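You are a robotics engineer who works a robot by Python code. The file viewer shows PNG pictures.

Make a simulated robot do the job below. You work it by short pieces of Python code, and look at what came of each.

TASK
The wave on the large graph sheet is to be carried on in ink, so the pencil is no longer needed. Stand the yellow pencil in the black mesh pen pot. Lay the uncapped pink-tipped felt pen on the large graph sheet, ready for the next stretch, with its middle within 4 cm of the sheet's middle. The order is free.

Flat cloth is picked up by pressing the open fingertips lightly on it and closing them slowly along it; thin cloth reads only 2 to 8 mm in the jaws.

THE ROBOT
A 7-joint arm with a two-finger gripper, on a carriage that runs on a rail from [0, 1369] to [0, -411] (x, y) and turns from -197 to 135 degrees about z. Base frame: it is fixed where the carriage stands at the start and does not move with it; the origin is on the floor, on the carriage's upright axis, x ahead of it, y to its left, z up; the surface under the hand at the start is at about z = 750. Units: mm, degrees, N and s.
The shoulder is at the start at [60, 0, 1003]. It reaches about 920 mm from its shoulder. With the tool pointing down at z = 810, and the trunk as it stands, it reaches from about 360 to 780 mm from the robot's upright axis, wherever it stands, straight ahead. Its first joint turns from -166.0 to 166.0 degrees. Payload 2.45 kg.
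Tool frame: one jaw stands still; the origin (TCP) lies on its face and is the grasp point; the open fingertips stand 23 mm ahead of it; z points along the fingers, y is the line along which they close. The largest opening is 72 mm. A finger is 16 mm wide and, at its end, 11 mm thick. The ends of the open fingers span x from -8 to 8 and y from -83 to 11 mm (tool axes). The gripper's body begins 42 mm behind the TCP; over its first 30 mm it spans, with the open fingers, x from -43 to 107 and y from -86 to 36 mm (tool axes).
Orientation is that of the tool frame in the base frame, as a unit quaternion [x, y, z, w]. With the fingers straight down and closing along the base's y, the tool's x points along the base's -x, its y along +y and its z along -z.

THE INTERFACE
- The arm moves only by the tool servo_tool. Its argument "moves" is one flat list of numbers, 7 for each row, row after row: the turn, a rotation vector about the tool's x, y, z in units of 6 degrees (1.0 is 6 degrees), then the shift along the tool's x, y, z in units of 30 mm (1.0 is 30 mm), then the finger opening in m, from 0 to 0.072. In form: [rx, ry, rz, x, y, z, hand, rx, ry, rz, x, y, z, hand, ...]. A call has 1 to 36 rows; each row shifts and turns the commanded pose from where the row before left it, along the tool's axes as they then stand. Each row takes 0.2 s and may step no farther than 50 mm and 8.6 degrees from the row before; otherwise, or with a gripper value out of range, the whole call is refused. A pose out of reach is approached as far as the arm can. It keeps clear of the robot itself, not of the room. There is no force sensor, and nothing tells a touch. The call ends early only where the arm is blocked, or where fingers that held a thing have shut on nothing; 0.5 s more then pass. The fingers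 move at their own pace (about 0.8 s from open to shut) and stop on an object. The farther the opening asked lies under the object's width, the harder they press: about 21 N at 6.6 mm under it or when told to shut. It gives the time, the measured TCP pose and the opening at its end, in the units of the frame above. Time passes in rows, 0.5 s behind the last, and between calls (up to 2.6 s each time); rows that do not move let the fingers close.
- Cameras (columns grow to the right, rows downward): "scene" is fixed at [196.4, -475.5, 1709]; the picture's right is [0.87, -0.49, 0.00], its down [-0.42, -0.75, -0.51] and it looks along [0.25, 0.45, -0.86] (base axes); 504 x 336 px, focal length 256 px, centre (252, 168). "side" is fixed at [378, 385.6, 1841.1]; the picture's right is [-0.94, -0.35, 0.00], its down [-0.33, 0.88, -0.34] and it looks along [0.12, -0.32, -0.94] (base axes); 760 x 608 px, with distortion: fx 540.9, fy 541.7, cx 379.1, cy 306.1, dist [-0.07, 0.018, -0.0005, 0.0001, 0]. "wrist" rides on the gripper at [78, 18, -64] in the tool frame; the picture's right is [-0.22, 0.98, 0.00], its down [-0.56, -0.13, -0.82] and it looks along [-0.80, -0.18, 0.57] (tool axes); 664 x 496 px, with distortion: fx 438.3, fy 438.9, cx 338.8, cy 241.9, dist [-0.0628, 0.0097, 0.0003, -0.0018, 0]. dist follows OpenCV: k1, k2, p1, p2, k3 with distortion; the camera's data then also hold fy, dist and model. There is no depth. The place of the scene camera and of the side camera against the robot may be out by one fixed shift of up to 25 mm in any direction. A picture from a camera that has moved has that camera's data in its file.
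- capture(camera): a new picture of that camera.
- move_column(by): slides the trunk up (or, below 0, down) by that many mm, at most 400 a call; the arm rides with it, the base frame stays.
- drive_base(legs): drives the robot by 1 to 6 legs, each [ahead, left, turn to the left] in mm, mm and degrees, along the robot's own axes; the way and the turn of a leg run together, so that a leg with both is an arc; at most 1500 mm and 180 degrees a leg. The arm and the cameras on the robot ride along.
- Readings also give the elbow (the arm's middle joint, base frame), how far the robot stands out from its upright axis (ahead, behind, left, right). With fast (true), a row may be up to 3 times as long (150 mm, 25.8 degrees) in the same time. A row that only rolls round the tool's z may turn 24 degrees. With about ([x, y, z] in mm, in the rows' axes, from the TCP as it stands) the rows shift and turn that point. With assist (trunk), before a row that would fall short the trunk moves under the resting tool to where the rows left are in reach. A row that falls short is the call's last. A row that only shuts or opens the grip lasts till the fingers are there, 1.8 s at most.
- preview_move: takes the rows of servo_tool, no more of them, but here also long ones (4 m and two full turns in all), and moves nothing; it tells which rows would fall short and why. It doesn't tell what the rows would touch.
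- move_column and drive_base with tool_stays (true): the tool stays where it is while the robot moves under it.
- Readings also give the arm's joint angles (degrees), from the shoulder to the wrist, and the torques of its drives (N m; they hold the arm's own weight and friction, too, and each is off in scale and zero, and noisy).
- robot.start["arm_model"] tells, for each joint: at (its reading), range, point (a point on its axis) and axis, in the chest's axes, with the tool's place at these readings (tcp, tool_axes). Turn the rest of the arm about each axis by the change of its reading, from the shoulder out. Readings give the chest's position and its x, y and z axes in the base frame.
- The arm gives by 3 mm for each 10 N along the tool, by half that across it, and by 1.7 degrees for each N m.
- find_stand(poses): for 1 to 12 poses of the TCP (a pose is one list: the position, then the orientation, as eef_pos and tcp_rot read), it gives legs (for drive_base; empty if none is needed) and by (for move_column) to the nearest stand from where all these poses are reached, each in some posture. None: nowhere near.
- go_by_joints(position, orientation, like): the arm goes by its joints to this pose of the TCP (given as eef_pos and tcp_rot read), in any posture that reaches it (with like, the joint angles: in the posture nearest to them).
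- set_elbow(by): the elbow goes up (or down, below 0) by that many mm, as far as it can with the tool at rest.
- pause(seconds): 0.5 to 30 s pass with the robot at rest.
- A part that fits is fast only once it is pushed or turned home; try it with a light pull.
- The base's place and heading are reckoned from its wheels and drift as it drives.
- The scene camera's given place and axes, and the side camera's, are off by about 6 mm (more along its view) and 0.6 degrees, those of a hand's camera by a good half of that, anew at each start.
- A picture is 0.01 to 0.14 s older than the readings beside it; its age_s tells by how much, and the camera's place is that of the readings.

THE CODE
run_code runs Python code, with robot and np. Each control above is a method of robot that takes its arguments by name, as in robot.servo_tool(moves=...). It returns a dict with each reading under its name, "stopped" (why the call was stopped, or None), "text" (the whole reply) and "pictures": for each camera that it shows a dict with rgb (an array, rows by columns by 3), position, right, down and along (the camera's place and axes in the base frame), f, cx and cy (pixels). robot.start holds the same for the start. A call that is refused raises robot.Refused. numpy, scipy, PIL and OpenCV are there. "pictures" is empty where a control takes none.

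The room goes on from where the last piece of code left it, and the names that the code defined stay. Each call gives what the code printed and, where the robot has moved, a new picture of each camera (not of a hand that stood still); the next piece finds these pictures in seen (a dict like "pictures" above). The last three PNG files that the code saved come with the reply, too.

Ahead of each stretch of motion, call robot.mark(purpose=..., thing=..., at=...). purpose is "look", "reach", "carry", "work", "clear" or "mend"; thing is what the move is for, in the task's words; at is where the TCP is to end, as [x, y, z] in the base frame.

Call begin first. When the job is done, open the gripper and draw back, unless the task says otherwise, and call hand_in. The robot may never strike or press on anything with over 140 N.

Request:
begin()

```text
The code runs in /workdir/runs/start0.
t: 0.0
eef_pos: [332.5, 403.8, 1005.3]
tcp_rot: [0.0, 1.0, 0.0, 0.0]
finger_gap: 72.0
joint angles: [-40.1, 26.4, 21.4, 102.5, -28.6, 62.3, 49.8]
joint torques: [0.31, -27.42, 1.08, -6.38, 0.02, 0.23, -0.05]
elbow: [208.3, 149.4, 1352.5]
trunk travel left (down, up): [-486.0, 104.0]
robot x, y, heading: [-0.2, -1.6, -0.0]
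stands out: [398.0, 228.0, 1579.0, 621.0]
chest position: [-0.0, -0.4, 1002.7]
chest axes: [[1.0, 0.0, 0.0], [0.0, 1.0, 0.0], [0.0, 0.0, 1.0]]
at 0 s; pictures: scene, wrist, side
```

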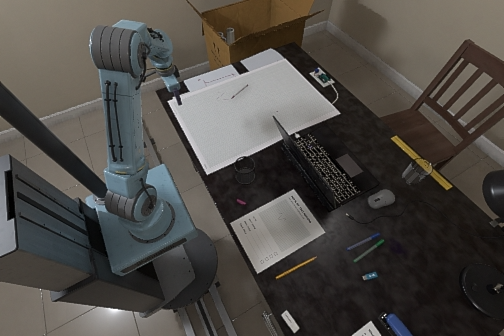

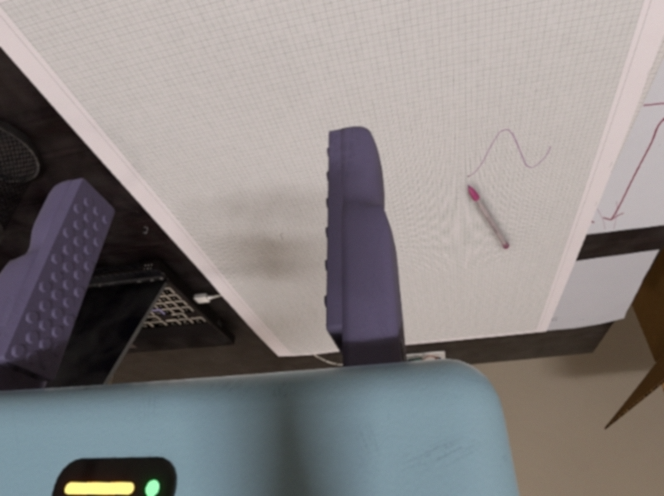

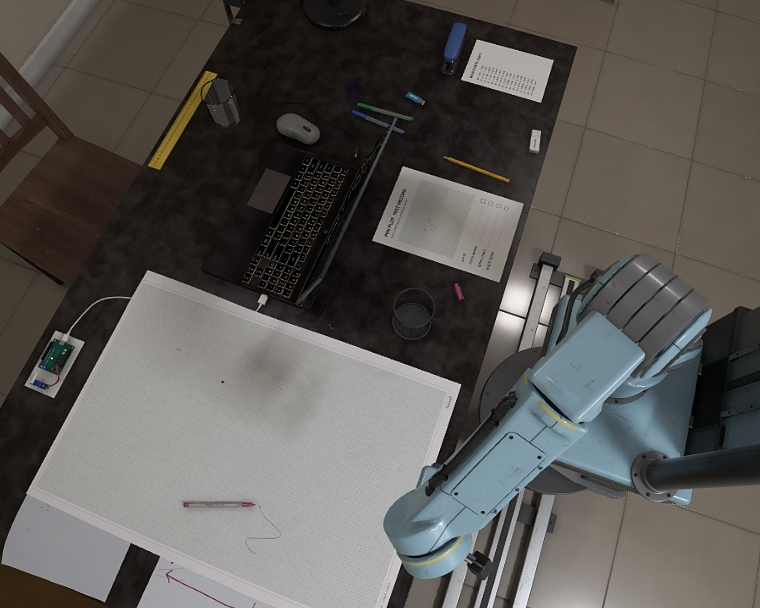

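```python
import cv2, json
from PIL import Image
S=robot.start
print(S.keys())
print(S['text'])
print(S['arm_model'])
for k,p in S['pictures'].items():
    print(k,{a:(b if a!='rgb' else b.shape) for a,b in p.items()})
def crop(p,box,s,name):
    im=Image.fromarray(np.asarray(p['rgb']).astype(np.uint8)).crop(box)
    im=im.resize((im.width*s,im.height*s),Image.BICUBIC); im.save(name)
P0=S['pictures']
crop(P0['side'],(0,0,760,608),2,'a.png')
crop(P0['scene'],(130,20,504,336),4,'b.png')
crop(P0['wrist'],(0,0,664,496),2,'c.png')
```

```text
dict_keys(['stopped', 'text', 't', 'eef_pos', 'tcp_rot', 'finger_gap', 'joint angles', 'joint torques', 'elbow', 'trunk travel left (down, up)', 'robot x, y, heading', 'stands out', 'chest position', 'chest axes', 'pictures', 'arm_model'])
t: 0.0
eef_pos: [332.5, 403.8, 1005.3]
tcp_rot: [0.0, 1.0, 0.0, 0.0]
finger_gap: 72.0
joint angles: [-40.1, 26.4, 21.4, 102.5, -28.6, 62.3, 49.8]
joint torques: [0.31, -27.42, 1.08, -6.38, 0.02, 0.23, -0.05]
elbow: [208.3, 149.4, 1352.5]
trunk travel left (down, up): [-486.0, 104.0]
robot x, y, heading: [-0.2, -1.6, -0.0]
stands out: [398.0, 228.0, 1579.0, 621.0]
chest position: [-0.0, -0.4, 1002.7]
chest axes: [[1.0, 0.0, 0.0], [0.0, 1.0, 0.0], [0.0, 0.0, 1.0]]
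{'at': [-40.14, 26.42, 21.43, 102.49, -28.56, 62.32, 49.8], 'range': [[-164.0, 164.0], [-84.0, 118.0], [-147.0, 147.0], [2.0, 147.0], [-164.0, 164.0], [-164.0, 164.0], [-172.0, 172.0]], 'point': [[60.0, 0.0, -168.4], [60.0, 0.0, 0.0], [101.4, 34.9, 109.0], [213.4, 147.7, 347.6], [262.5, 241.5, 315.7], [332.8, 403.5, 183.9], [332.8, 403.6, 113.9]], 'axis': [[0.0, 0.0, -1.0], [-0.6447, 0.7644, 0.0], [0.3401, 0.2869, 0.8956], [-0.8502, 0.5007, 0.1625], [0.3188, 0.7354, -0.598], [-0.6607, 0.5596, -0.5004], [0.0006, 0.0003, -1.0]], 'slides': [False, False, False, False, False, False, False], 'tcp': [332.9, 403.6, 2.3], 'tool_axes': [[-1.0, 0.0008, -0.0006], [0.0008, 1.0, 0.0003], [0.0006, 0.0003, -1.0]]}
scene {'position': array([ 196.4, -475.5, 1709. ]), 'right': array([ 0.8704, -0.4923,  0.    ]), 'down': array([-0.4224, -0.7468, -0.5137]), 'along': array([ 0.2529,  0.4471, -0.858 ]), 'f': 256.4, 'cx': 252.0, 'cy': 168.0, 'age_s': 0.11, 'rgb': (336, 504, 3)}
wrist {'position': array([ 255.2,  420.7, 1069. ]), 'right': array([ 2.190e-01,  9.758e-01, -5.000e-04]), 'down': array([ 0.5579, -0.1247,  0.8205]), 'along': array([ 0.8005, -0.18  , -0.5717]), 'f': 438.3, 'cx': 338.8, 'cy': 241.9, 'fy': 438.9, 'dist': array([-0.0628,  0.0097,  0.0003, -0.0018,  0.    ]), 'model': 'radial', 'age_s': 0.09, 'rgb': (496, 664, 3)}
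side {'position': array([ 378. ,  385.6, 1841.1]), 'right': array([-0.9376, -0.3478,  0.    ]), 'down': array([-0.327 ,  0.8814, -0.341 ]), 'along': array([ 0.1186, -0.3197, -0.94  ]), 'f': 540.9, 'cx': 379.1, 'cy': 306.1, 'fy': 541.7, 'dist': array([-0.07  ,  0.018 , -0.0005,  0.0001,  0.    ]), 'model': 'radial', 'age_s': 0.097, 'rgb': (608, 760, 3)}
at 0 s; pictures: a.png, b.png, c.png
```

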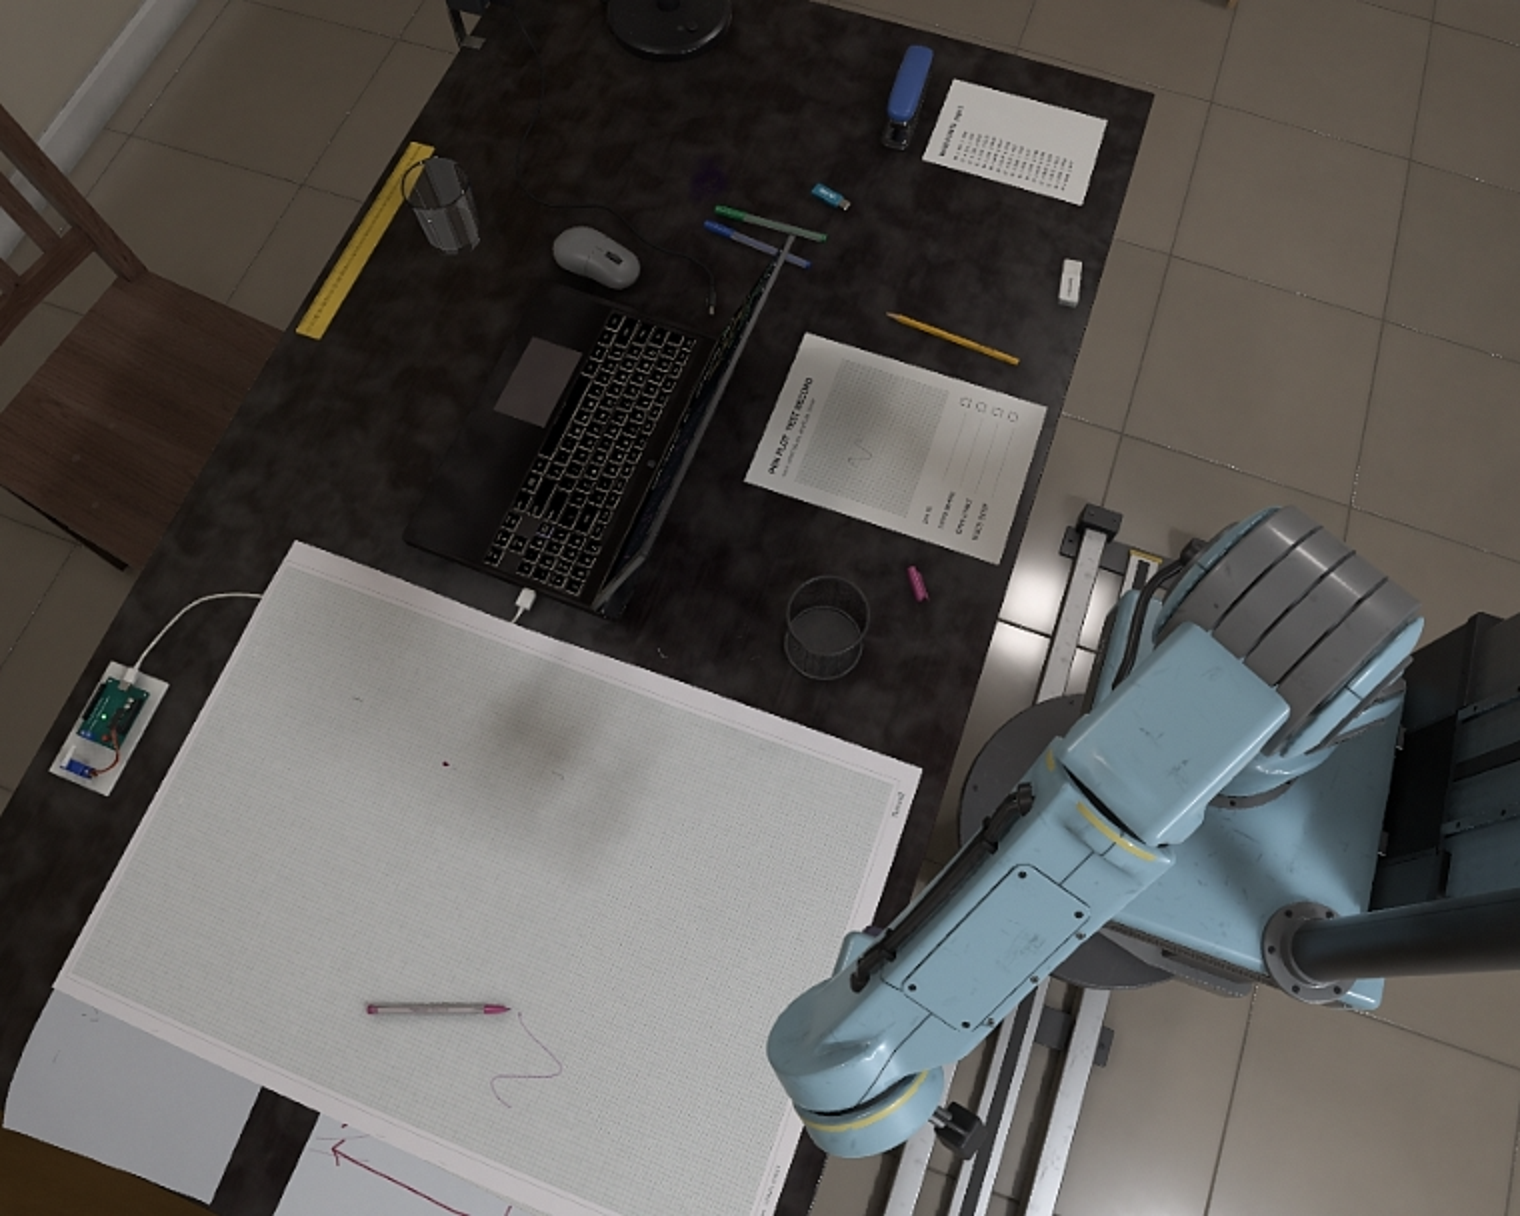

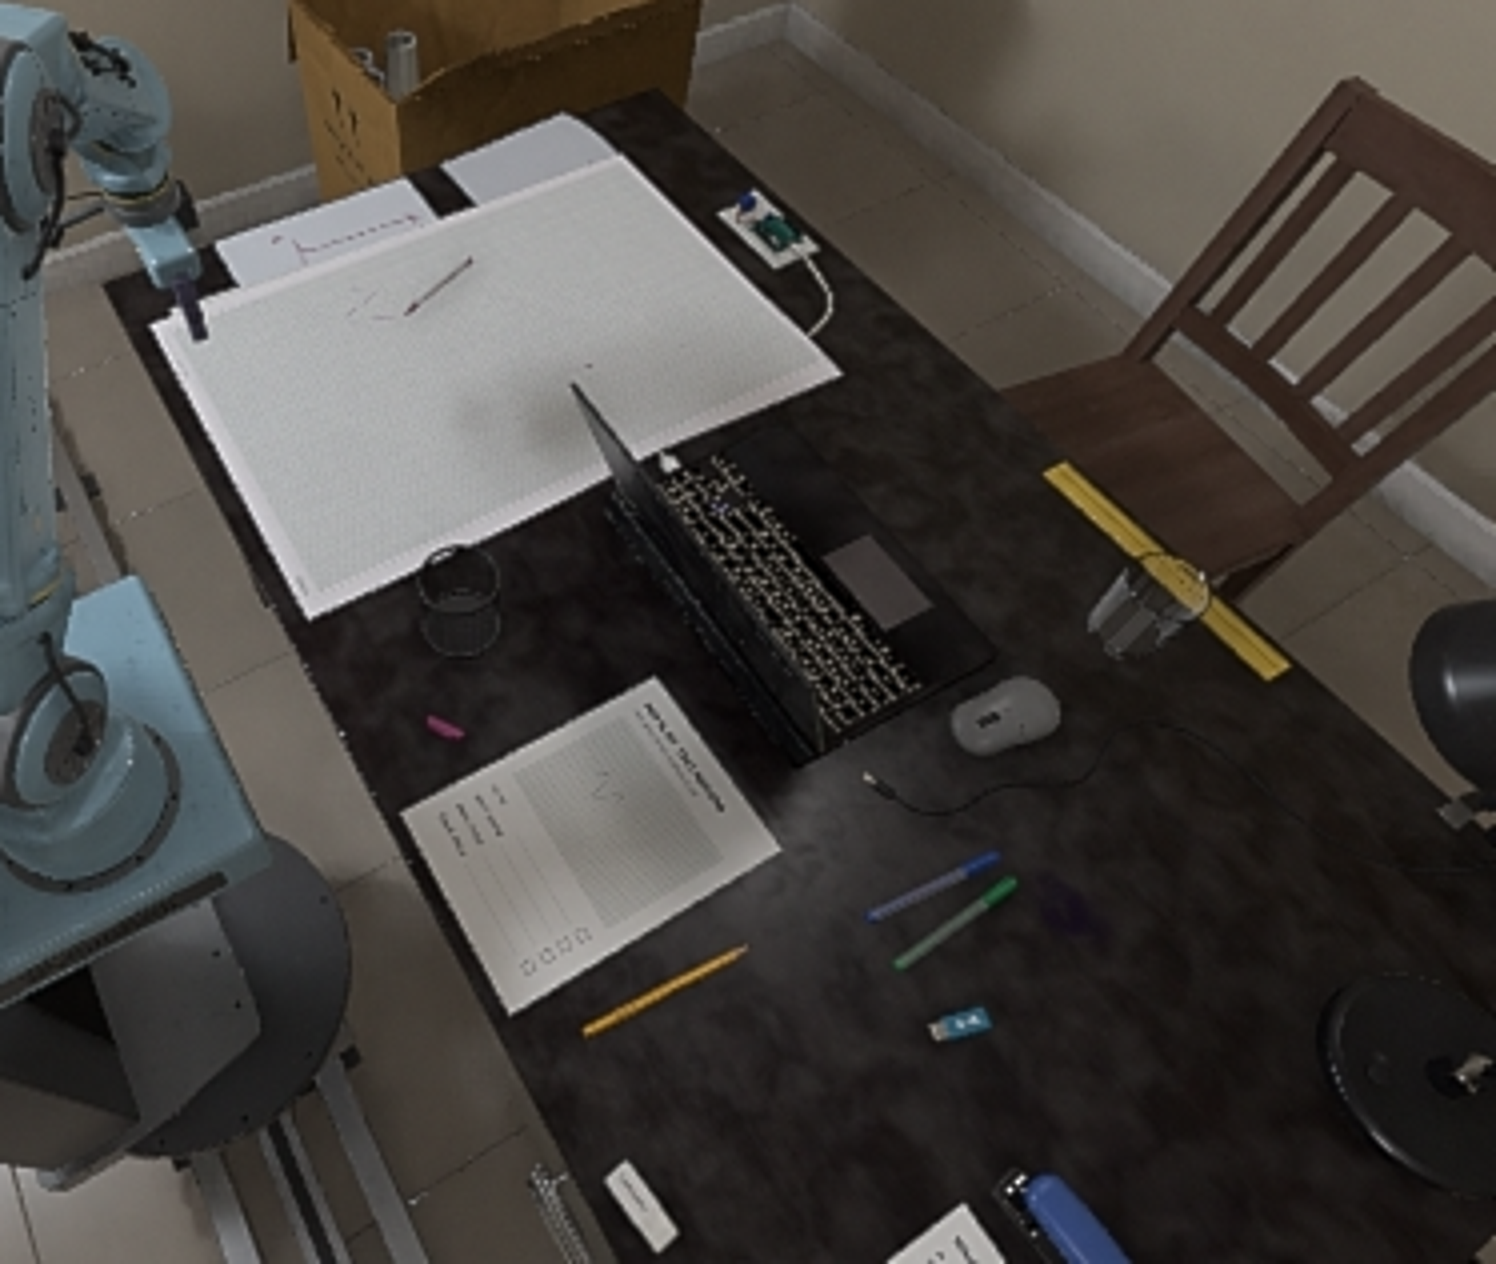

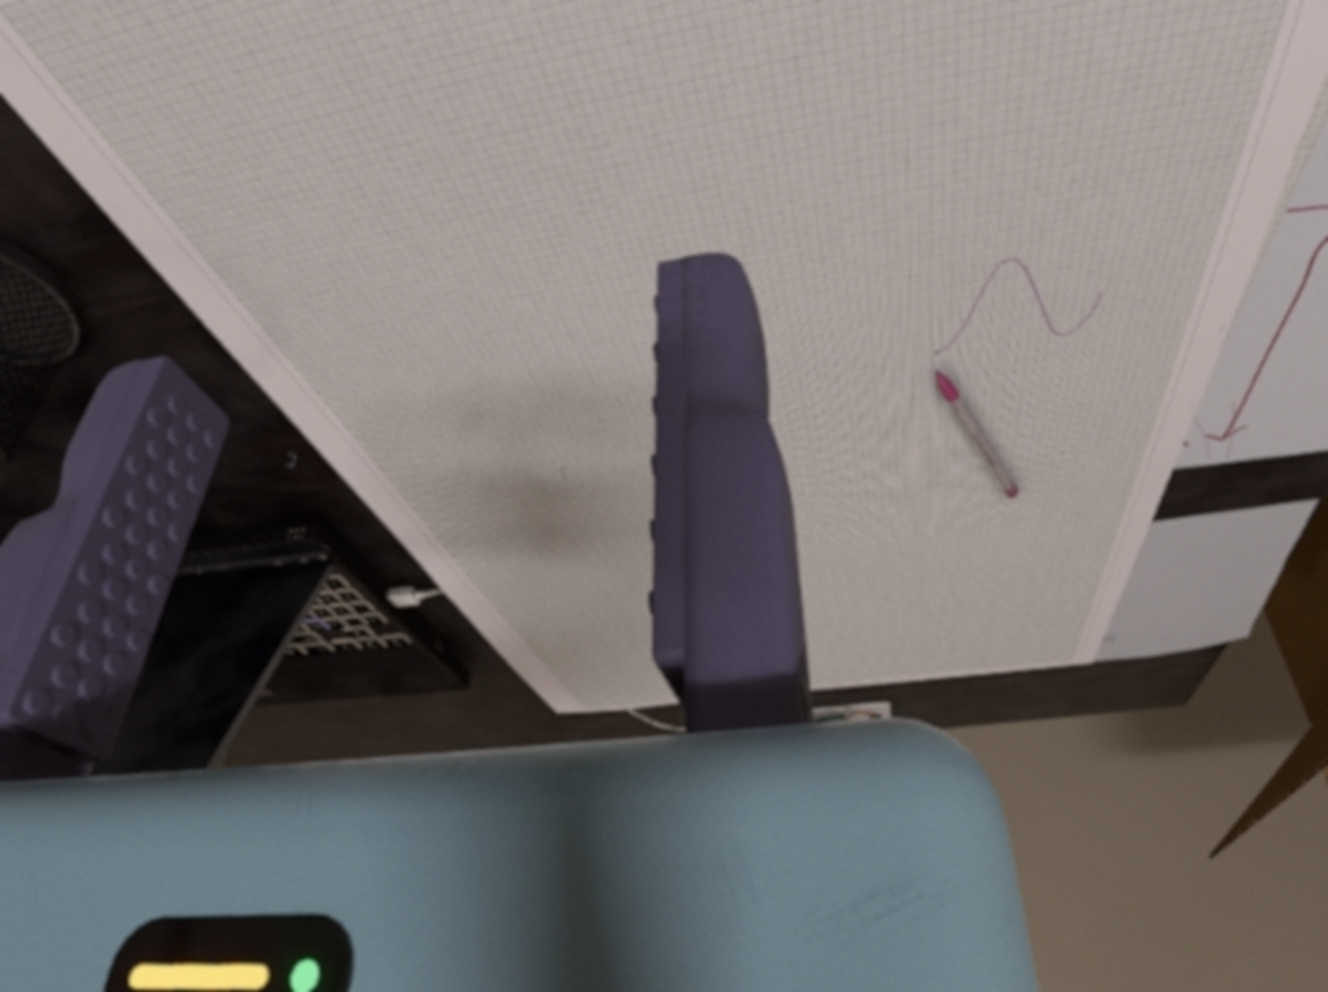

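```python
from scipy.spatial.transform import Rotation as Rot, Slerp
from PIL import ImageDraw
np.set_printoptions(precision=1,suppress=True)
def KD(p):
    K=np.array([[p['f'],0,p['cx']],[0,p.get('fy',p['f']),p['cy']],[0,0,1.]])
    return K,np.array(p.get('dist',np.zeros(5)),float)
def RM(p): return np.array([p['right'],p['down'],p['along']],float).T
def ray(p,uv):
    K,D=KD(p)
    n=cv2.undistortPoints(np.array([[uv]],float),K,D)[0,0]
    d=RM(p)@np.array([n[0],n[1],1.]); return np.array(p['position'],float),d/np.linalg.norm(d)
def hit(p,uv,z):
    o,d=ray(p,uv); return o+d*(z-o[2])/d[2]
def proj(p,X):
    K,D=KD(p); X=np.atleast_2d(np.array(X,float))
    c=(X-p['position'])@RM(p)
    return cv2.projectPoints(c,np.zeros(3),np.zeros(3),K,D)[0][:,0]
def tri(obs):
    A=np.zeros((3,3));b=np.zeros(3);rs=[ray(p,uv) for p,uv in obs]
    for o,d in rs:
        M=np.eye(3)-np.outer(d,d);A+=M;b+=M@o
    X=np.linalg.solve(A,b)
    return X,[round(float(np.linalg.norm(np.cross(X-o,d))),1) for o,d in rs]
def zoom(p,box,s,gain=1.0,step=10,pts=None,gamma=1.0):
    a=np.asarray(p['rgb']).astype(float)
    a=np.clip(255*(a*gain/255)**gamma,0,255).astype(np.uint8)
    im=Image.fromarray(a).crop(box); im=im.resize((im.width*s,im.height*s),Image.BICUBIC)
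    d=ImageDraw.Draw(im)
    for x in range((box[0]//step+1)*step,box[2],step):
        X=(x-box[0]+.5)*s; d.line([X,0,X,8],fill=(0,255,255)); d.text((X+2,8),str(x),fill=(0,255,255))
        for y in range((box[1]//step+1)*step,box[3],step):
            Y=(y-box[1]+.5)*s; d.ellipse([X-1,Y-1,X+1,Y+1],fill=(0,255,255))
    for y in range((box[1]//step+1)*step,box[3],step):
        Y=(y-box[1]+.5)*s; d.line([0,Y,8,Y],fill=(0,255,255)); d.text((10,Y-5),str(y),fill=(0,255,255))
    if pts is not None:
        for u,v in pts:
            X=(u-box[0]+.5)*s;Y=(v-box[1]+.5)*s; d.ellipse([X-2,Y-2,X+2,Y+2],fill=(255,0,0))
    return im
def mosaic(ims,name,cols=2):
    w=max(i.width for i in ims);h=max(i.height for i in ims);r=(len(ims)+cols-1)//cols
    M=Image.new('RGB',(w*cols,h*r))
    for k,i in enumerate(ims): M.paste(i,((k%cols)*w,(k//cols)*h))
    M.save(name)
sd,sc,wr=P0['side'],P0['scene'],P0['wrist']
mosaic([zoom(sd,(175,480,295,570),6),zoom(sd,(420,130,540,220),6),zoom(sd,(365,270,485,360),6,gamma=.6),zoom(sd,(370,350,490,440),6)],'a.png')
mosaic([zoom(sc,(200,65,280,125),9),zoom(sc,(260,235,340,295),9),zoom(sc,(200,145,280,210),9,gamma=.6),zoom(wr,(450,170,570,260),6)],'b.png')
mosaic([zoom(sd,(110,240,190,300),9),zoom(sd,(0,465,80,525),9),zoom(wr,(240,325,320,385),9),zoom(wr,(510,300,590,360),9)],'c.png')
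```

```text
at 0 s; pictures: a.png, b.png, c.png
```

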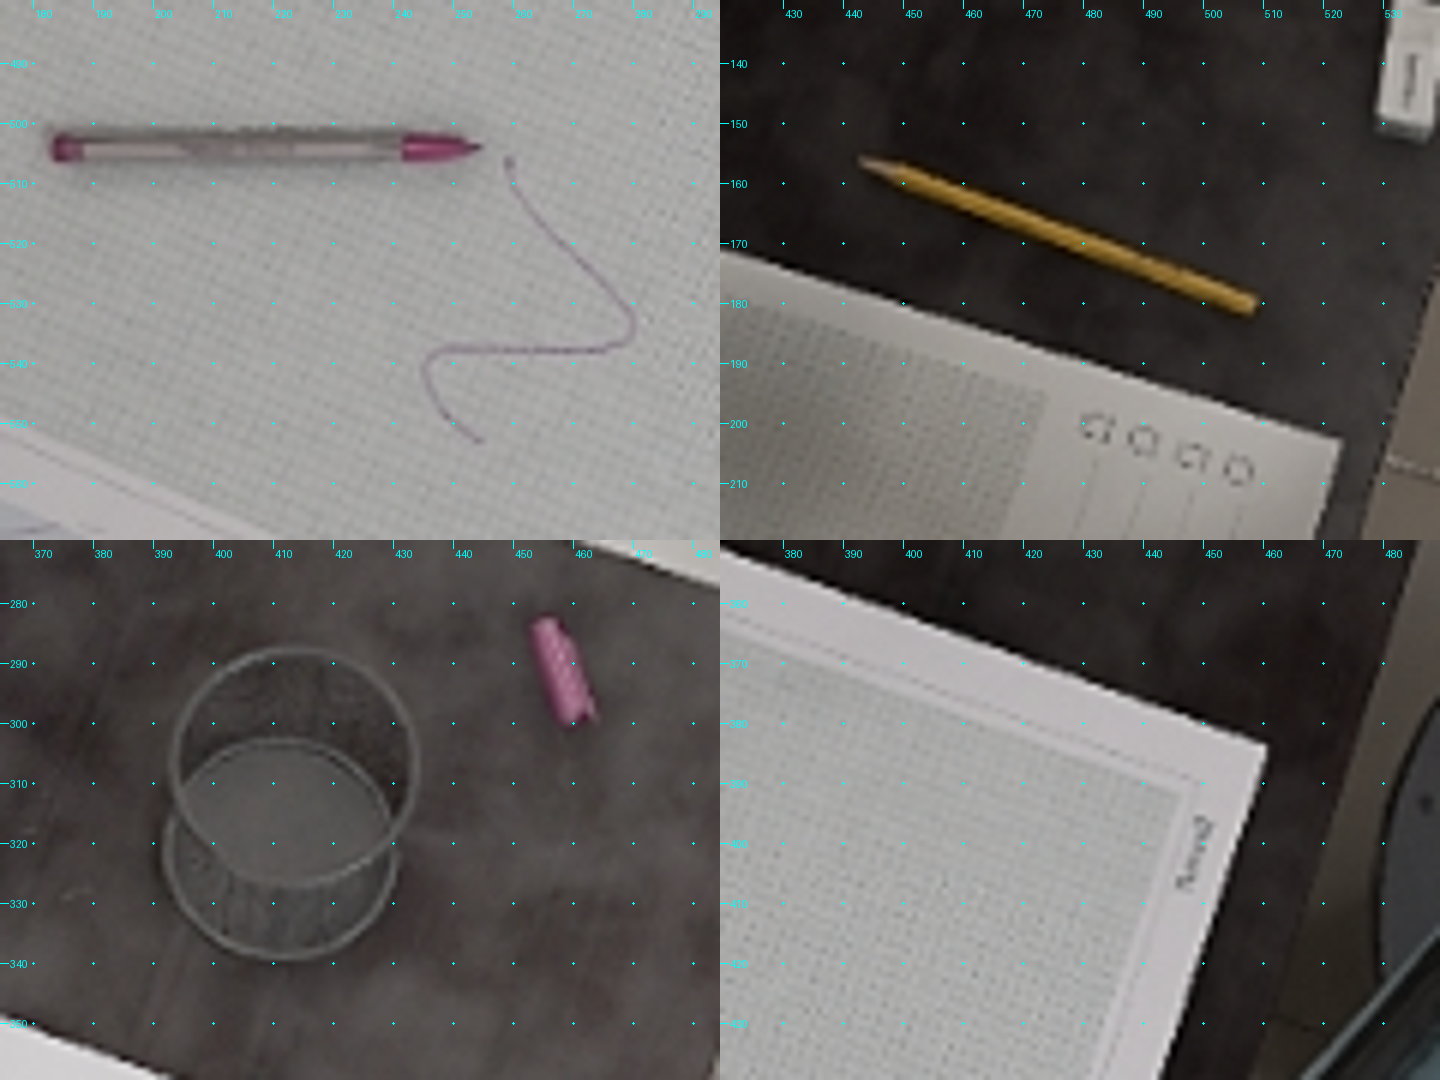

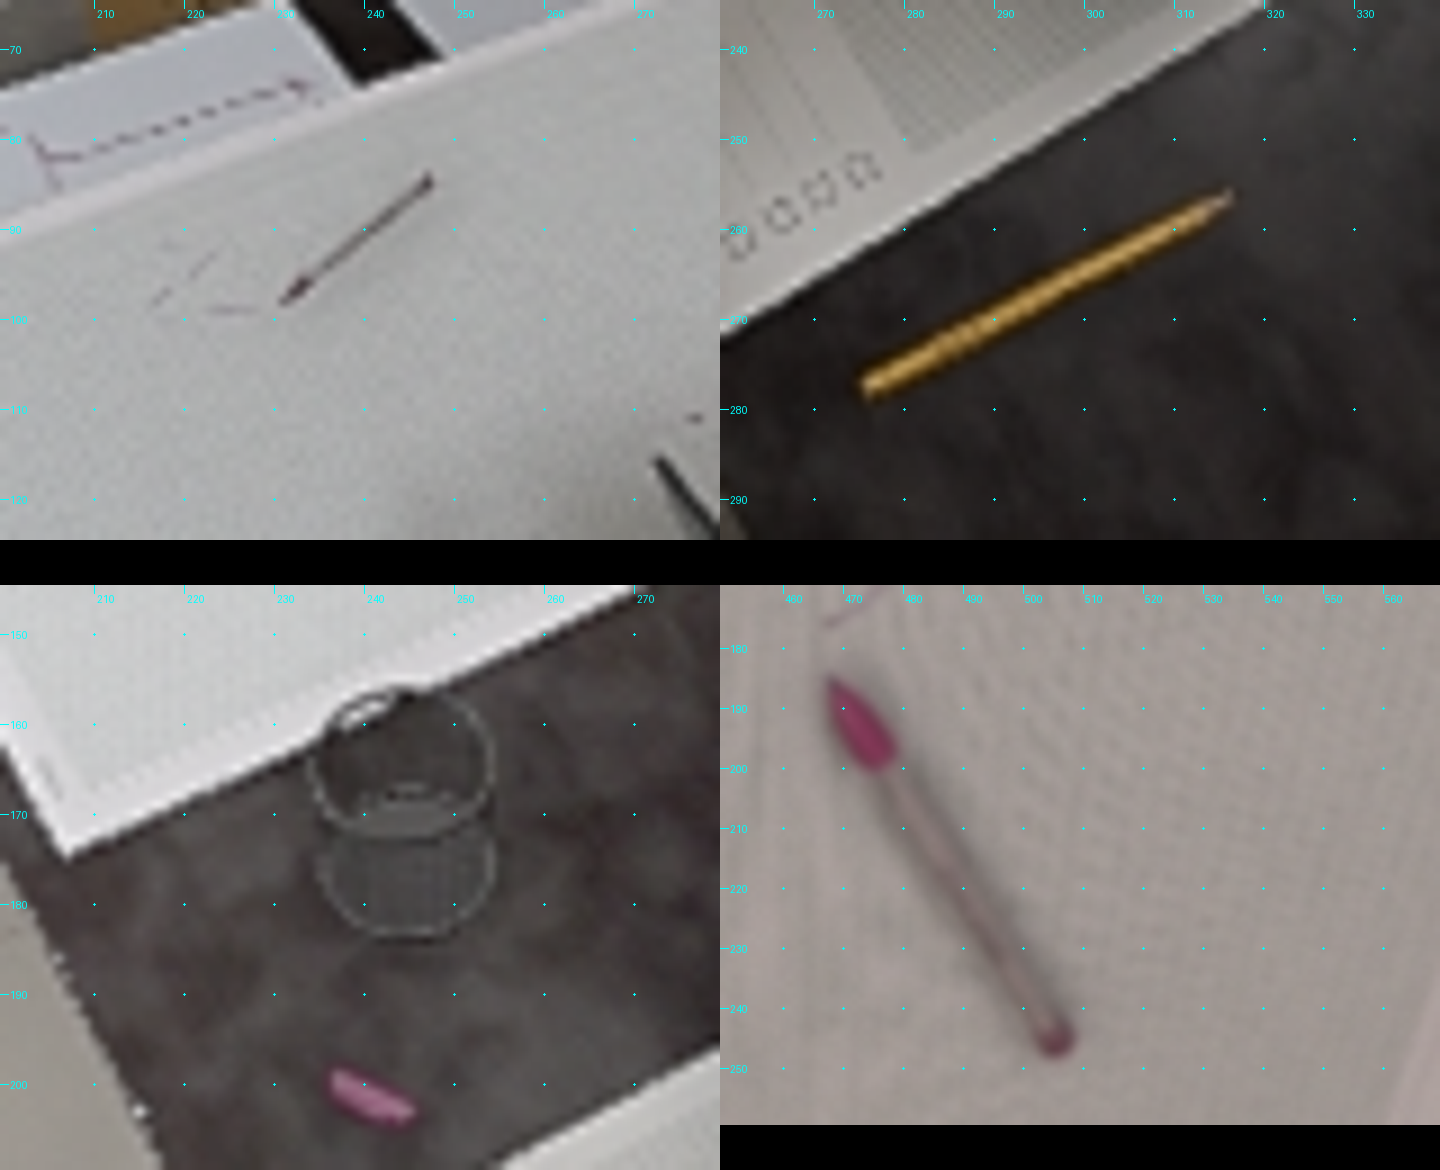

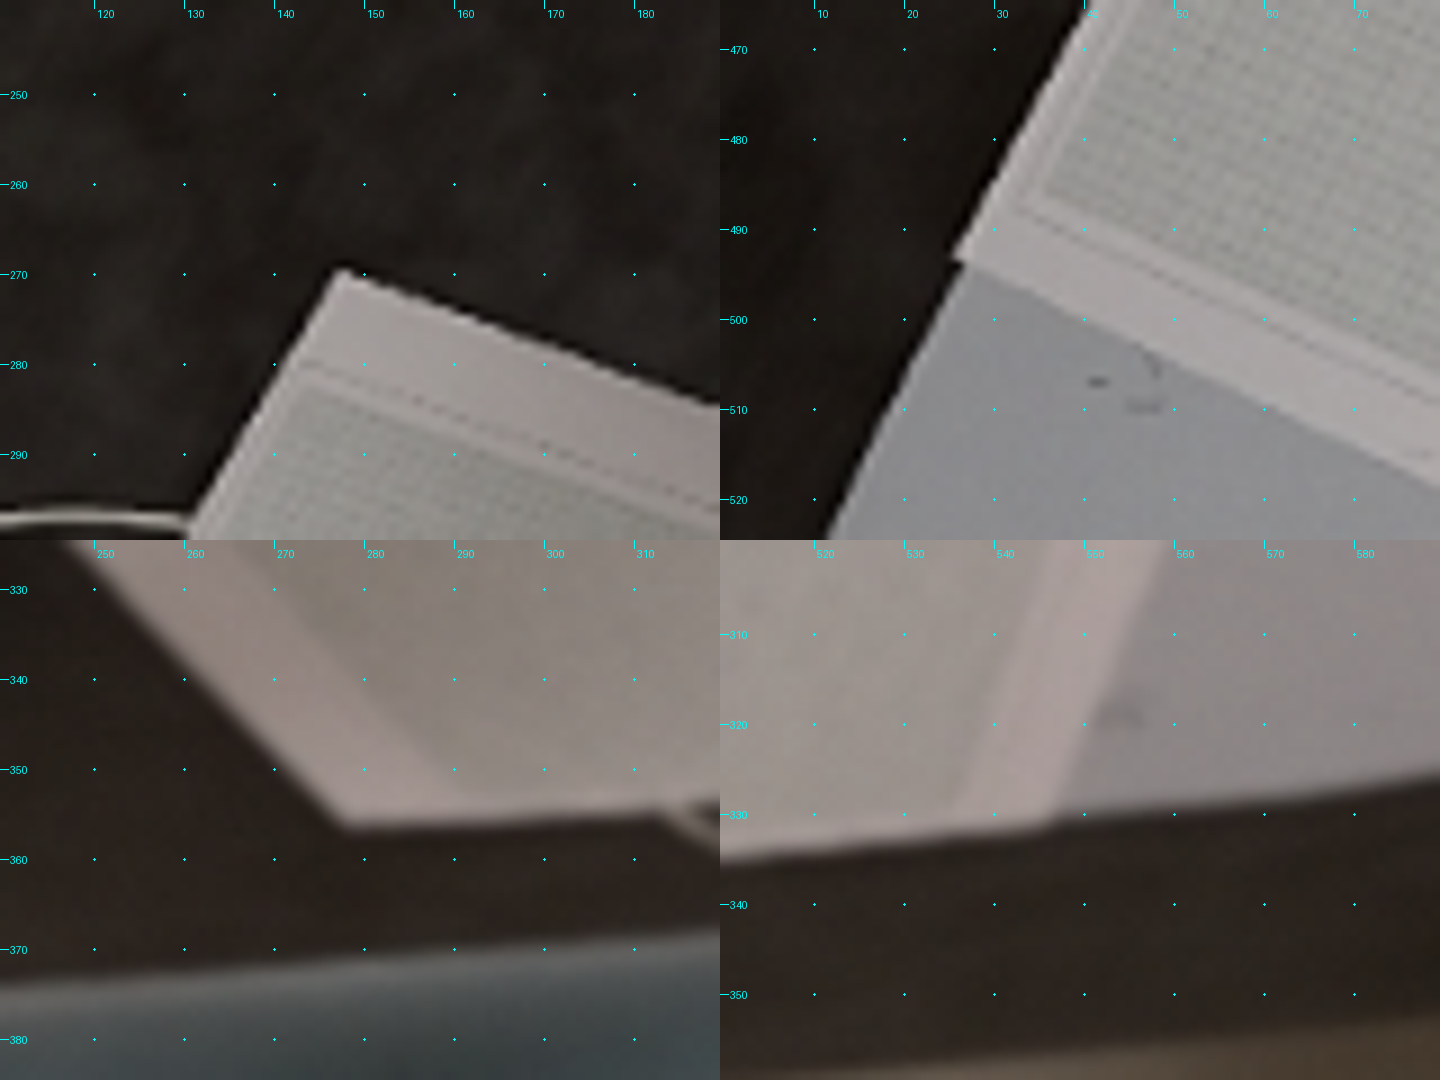

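```python
F={
'pen_tip':dict(sd=(254.7,504),sc=(230.6,98.3),wr=(467.5,184.7)),
'pen_end':dict(sd=(183,504.2),sc=(247.6,84.3),wr=(506.3,247)),
'pcl_tip':dict(sd=(442,156),sc=(316.7,256.2)),
'pcl_end':dict(sd=(508.7,180.4),sc=(275.5,277.7)),
'pot_top':dict(sd=(413.5,307.2),sc=(244.1,164.2)),
'pot_bot':dict(sd=(411.3,321),sc=(244.6,175.5)),
'c_near_r':dict(sd=(460.6,383.6),sc=(206.9,175.1)),
'c_far_r':dict(sd=(147,269.2),sc=(340.5,113.2),wr=(277.8,356.6)),
'c_far_l':dict(sd=(25.2,493.2),sc=(285.3,58.2),wr=(546,331.4)),
'c_near_l':dict(sc=(166.8,101.2)),
'wave0':dict(sd=(259.3,506.3),wr=(467.7,176)),
'wave1':dict(sd=(254.5,553),wr=(550.2,146.2)),
'lap_top_l':dict(sd=(297,304),sc=(272.5,115.5)),
'lap_top_r':dict(sd=(395,117),sc=(332,192)),
}
cams=dict(sd=sd,sc=sc,wr=wr)
for k,v in F.items():
    print(k,{c:hit(cams[c],uv,752) for c,uv in v.items()})
    if len(v)>1: print('    tri',tri([(cams[c],uv) for c,uv in v.items()]), tri([(cams[c],v[c]) for c in ('sd','sc')]) if 'sc' in v else '')
mosaic([zoom(sc,(145,70,225,130),9),zoom(sc,(245,35,325,95),9),zoom(sc,(300,85,380,145),9),zoom(sd,(280,90,460,330),3,gamma=.6,step=20)],'c.png')
```

```text
pen_tip {'sd': array([598.7, 475.2, 752. ]), 'sc': array([589.5, 445.3, 752. ]), 'wr': array([624.6, 479.1, 752. ])}
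    tri (array([602.9, 471.2, 748.6]), [5.6, 17.8, 17.8]) (array([604.6, 478.3, 717.7]), [1.0, 1.0])
pen_end {'sd': array([728.1, 525.7, 752. ]), 'sc': array([717.5, 494. , 752. ]), 'wr': array([757.9, 531. , 752. ])}
    tri (array([731.2, 520.9, 750.1]), [5.6, 18.4, 17.0]) (array([738.4, 530.6, 716. ]), [1.2, 1.2])
pcl_tip {'sd': array([ 507. , -395.5,  752. ]), 'sc': array([ 499.1, -414.5,  752. ])}
    tri (array([ 508.6, -413.2,  726.5]), [1.4, 1.4]) (array([ 508.6, -413.2,  726.5]), [1.4, 1.4])
pcl_end {'sd': array([ 338.4, -386.2,  752. ]), 'sc': array([ 331.3, -402.3,  752. ])}
    tri (array([ 336. , -401. ,  730.4]), [1.7, 1.7]) (array([ 336. , -401. ,  730.4]), [1.7, 1.7])
pot_top {'sd': array([445.5,  -8.1, 752. ]), 'sc': array([457.9,  57.2, 752. ])}
    tri (array([439.9,  17.8, 822.5]), [1.3, 1.3]) (array([439.9,  17.8, 822.5]), [1.3, 1.3])
pot_bot {'sd': array([439.7,  22.9, 752. ]), 'sc': array([432.5,   6.2, 752. ])}
    tri (array([439.3,  16.4, 731.2]), [1.6, 1.6]) (array([439.3,  16.4, 731.2]), [1.6, 1.6])
c_near_r {'sd': array([300.9, 115. , 752. ]), 'sc': array([293.1,  87.4, 752. ])}
    tri (array([297.5, 106.8, 718.5]), [1.0, 1.0]) (array([297.5, 106.8, 718.5]), [1.0, 1.0])
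c_far_r {'sd': array([1030.1,  113.2,  752. ]), 'sc': array([1019.6,   83.2,  752. ]), 'wr': array([1070.8,  110.1,  752. ])}
    tri (array([1041.6,  107.5,  744.2]), [6.5, 18.2, 20.8]) (array([1051.2,  104.3,  715.8]), [0.4, 0.4])
c_far_l {'sd': array([1031.6,  623.6,  752. ]), 'sc': array([1016.6,  578.9,  752. ]), 'wr': array([1061.8,  629.4,  752. ])}
    tri (array([1039.8,  618.9,  742.9]), [7.2, 20.3, 17.6]) (array([1060.9,  634.8,  701.5]), [0.8, 0.8])
c_near_l {'sc': array([293.8, 588.7, 752. ])}
wave0 {'sd': array([588.7, 475.9, 752. ]), 'wr': array([610.9, 479.2, 752. ])}
    tri (array([584. , 474.3, 776. ]), [0.4, 0.4]) 
wave1 {'sd': array([563.2, 555.3, 752. ]), 'wr': array([584.7, 558.6, 752. ])}
    tri (array([559.6, 550. , 775.8]), [1.7, 1.7]) 
lap_top_l {'sd': array([682.5,  72.1, 752. ]), 'sc': array([716.3, 237.2, 752. ])}
    tri (array([634.2, 119. , 910.8]), [3.8, 3.8]) (array([634.2, 119. , 910.8]), [3.8, 3.8])
lap_top_r {'sd': array([ 651.4, -464.6,  752. ]), 'sc': array([ 708.6, -239.3,  752. ])}
    tri (array([ 594.6, -293.4,  969.7]), [2.3, 2.3]) (array([ 594.6, -293.4,  969.7]), [2.3, 2.3])
at 0 s; pictures: c.png
```

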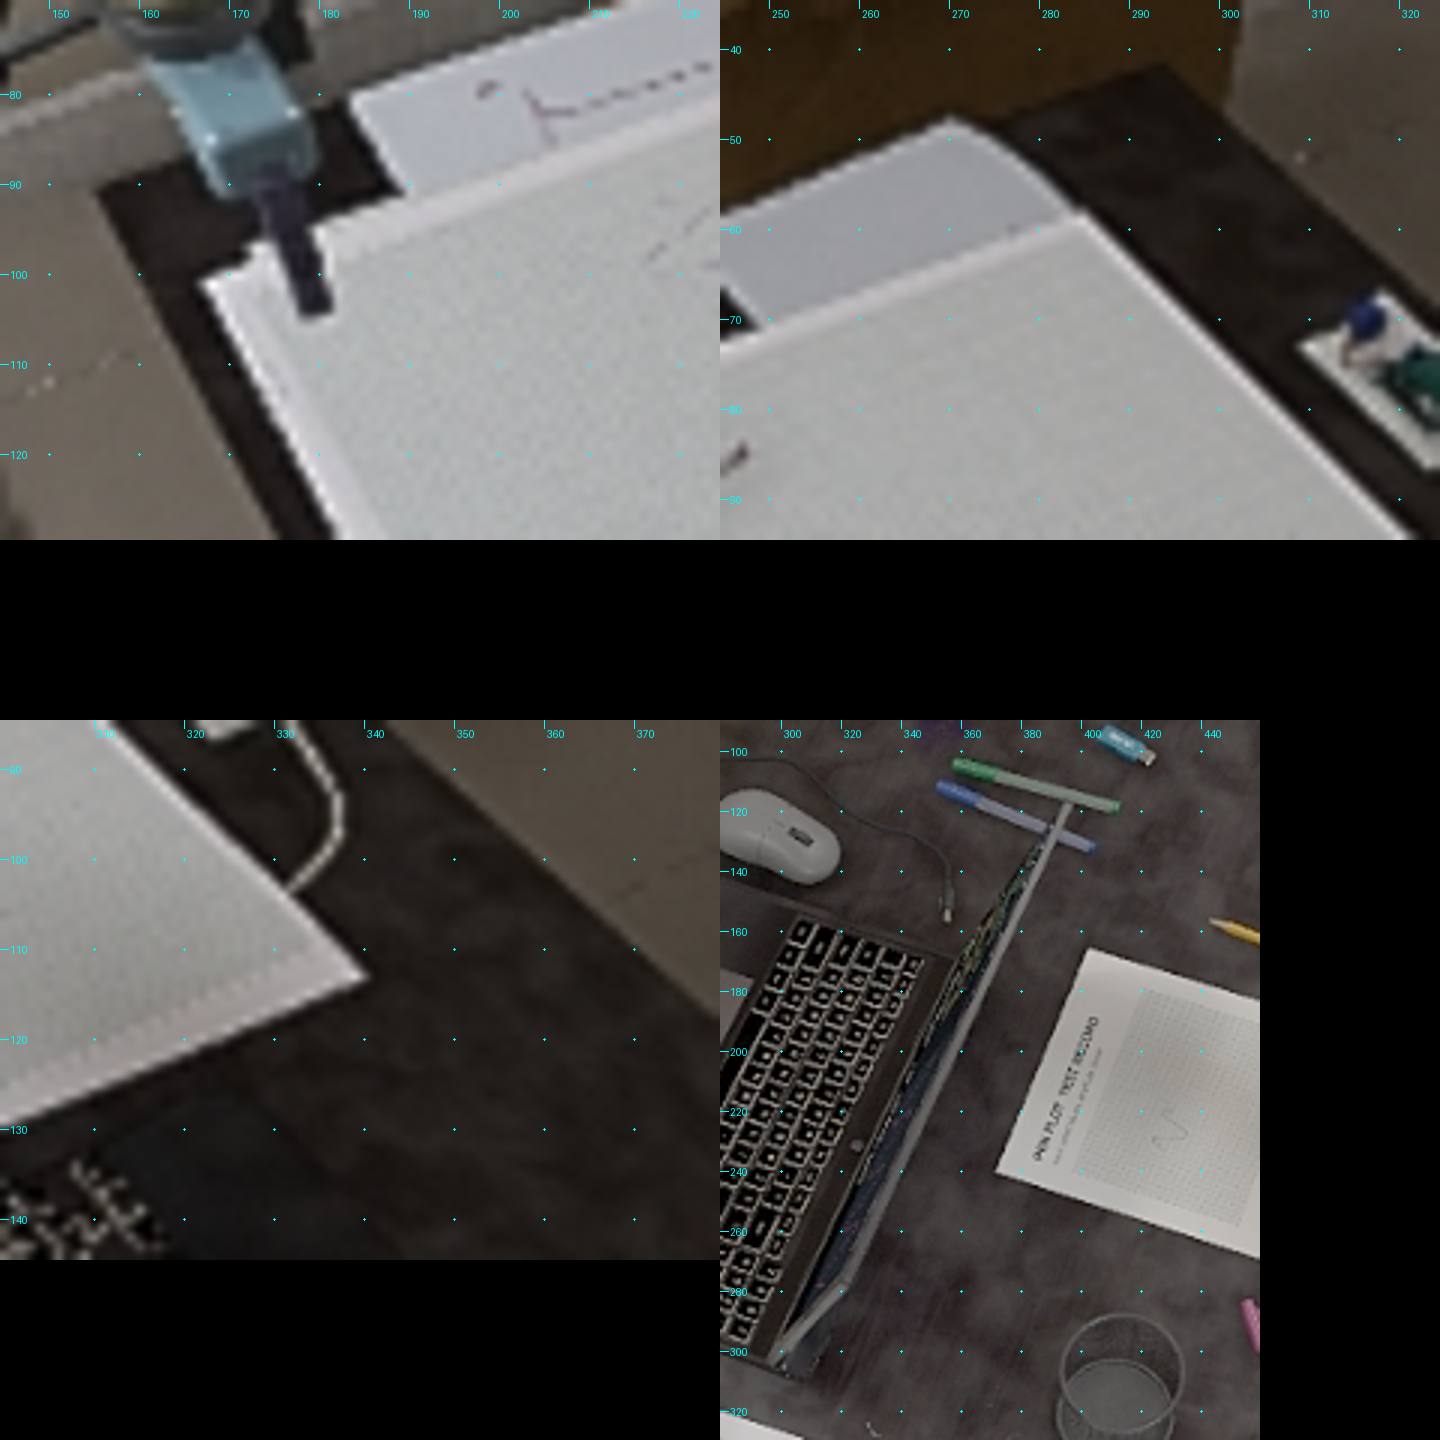

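```python
def toolpts(r,pts):
    return np.array(r['eef_pos'])+Rot.from_quat(r['tcp_rot']).apply(np.array(pts,float))
tips=[[8,0,23],[-8,0,23],[8,11,23],[-8,11,23],[8,-72,23],[-8,-72,23],[8,-83,23],[-8,-83,23]]
T=toolpts(S,tips)
print(proj(wr,T)); print(proj(sc,T))
mosaic([zoom(wr,(300,100,420,220),6,pts=proj(wr,T)),zoom(wr,(20,140,140,260),6,pts=proj(wr,T),gamma=.7),zoom(sc,(150,70,210,130),12,pts=proj(sc,T)),zoom(wr,(544,200,664,360),5,gamma=.7)],'a.png')
mosaic([zoom(sc,(220,180,340,285),7),zoom(sd,(360,150,530,300),5),zoom(sd,(0,508,170,608),5),zoom(sc,(175,40,295,100),7)],'b.png')
def Rdown(yaw,tilt=0):
    return Rot.from_euler('z',yaw,degrees=True)*Rot.from_euler('y',-tilt,degrees=True)*Rot.from_quat([0,1,0,0])
print(Rdown(0,30).as_matrix().round(2))
q=list(Rdown(21).as_quat())
print(robot.find_stand(poses=[[683,504,774]+q,[683,504,880]+q,[680,370,774]+q]))
```

```text
[[333.6 119.2]
 [346.9 164.2]
 [377.6 111.5]
 [386.4 158. ]
 [ 84.8 166. ]
 [119.  201.7]
 [ 52.7 172.4]
 [ 89.1 206.8]]
[[173.4  85.5]
 [177.1  84.2]
 [172.5  83.9]
 [176.2  82.6]
 [179.9  96.5]
 [183.7  95.1]
 [180.9  98.2]
 [184.7  96.8]]
[[-0.9  0.   0.5]
 [ 0.   1.   0. ]
 [-0.5  0.  -0.9]]
{'stopped': None, 'text': 'legs: [[-0.1, 450.0, 0.0]]\nby: 0.0', 'legs': [[-0.1, 450.0, 0.0]], 'by': 0.0, 'pictures': {}}
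at 0 s; pictures: scene, wrist, side, a.png, b.png
```

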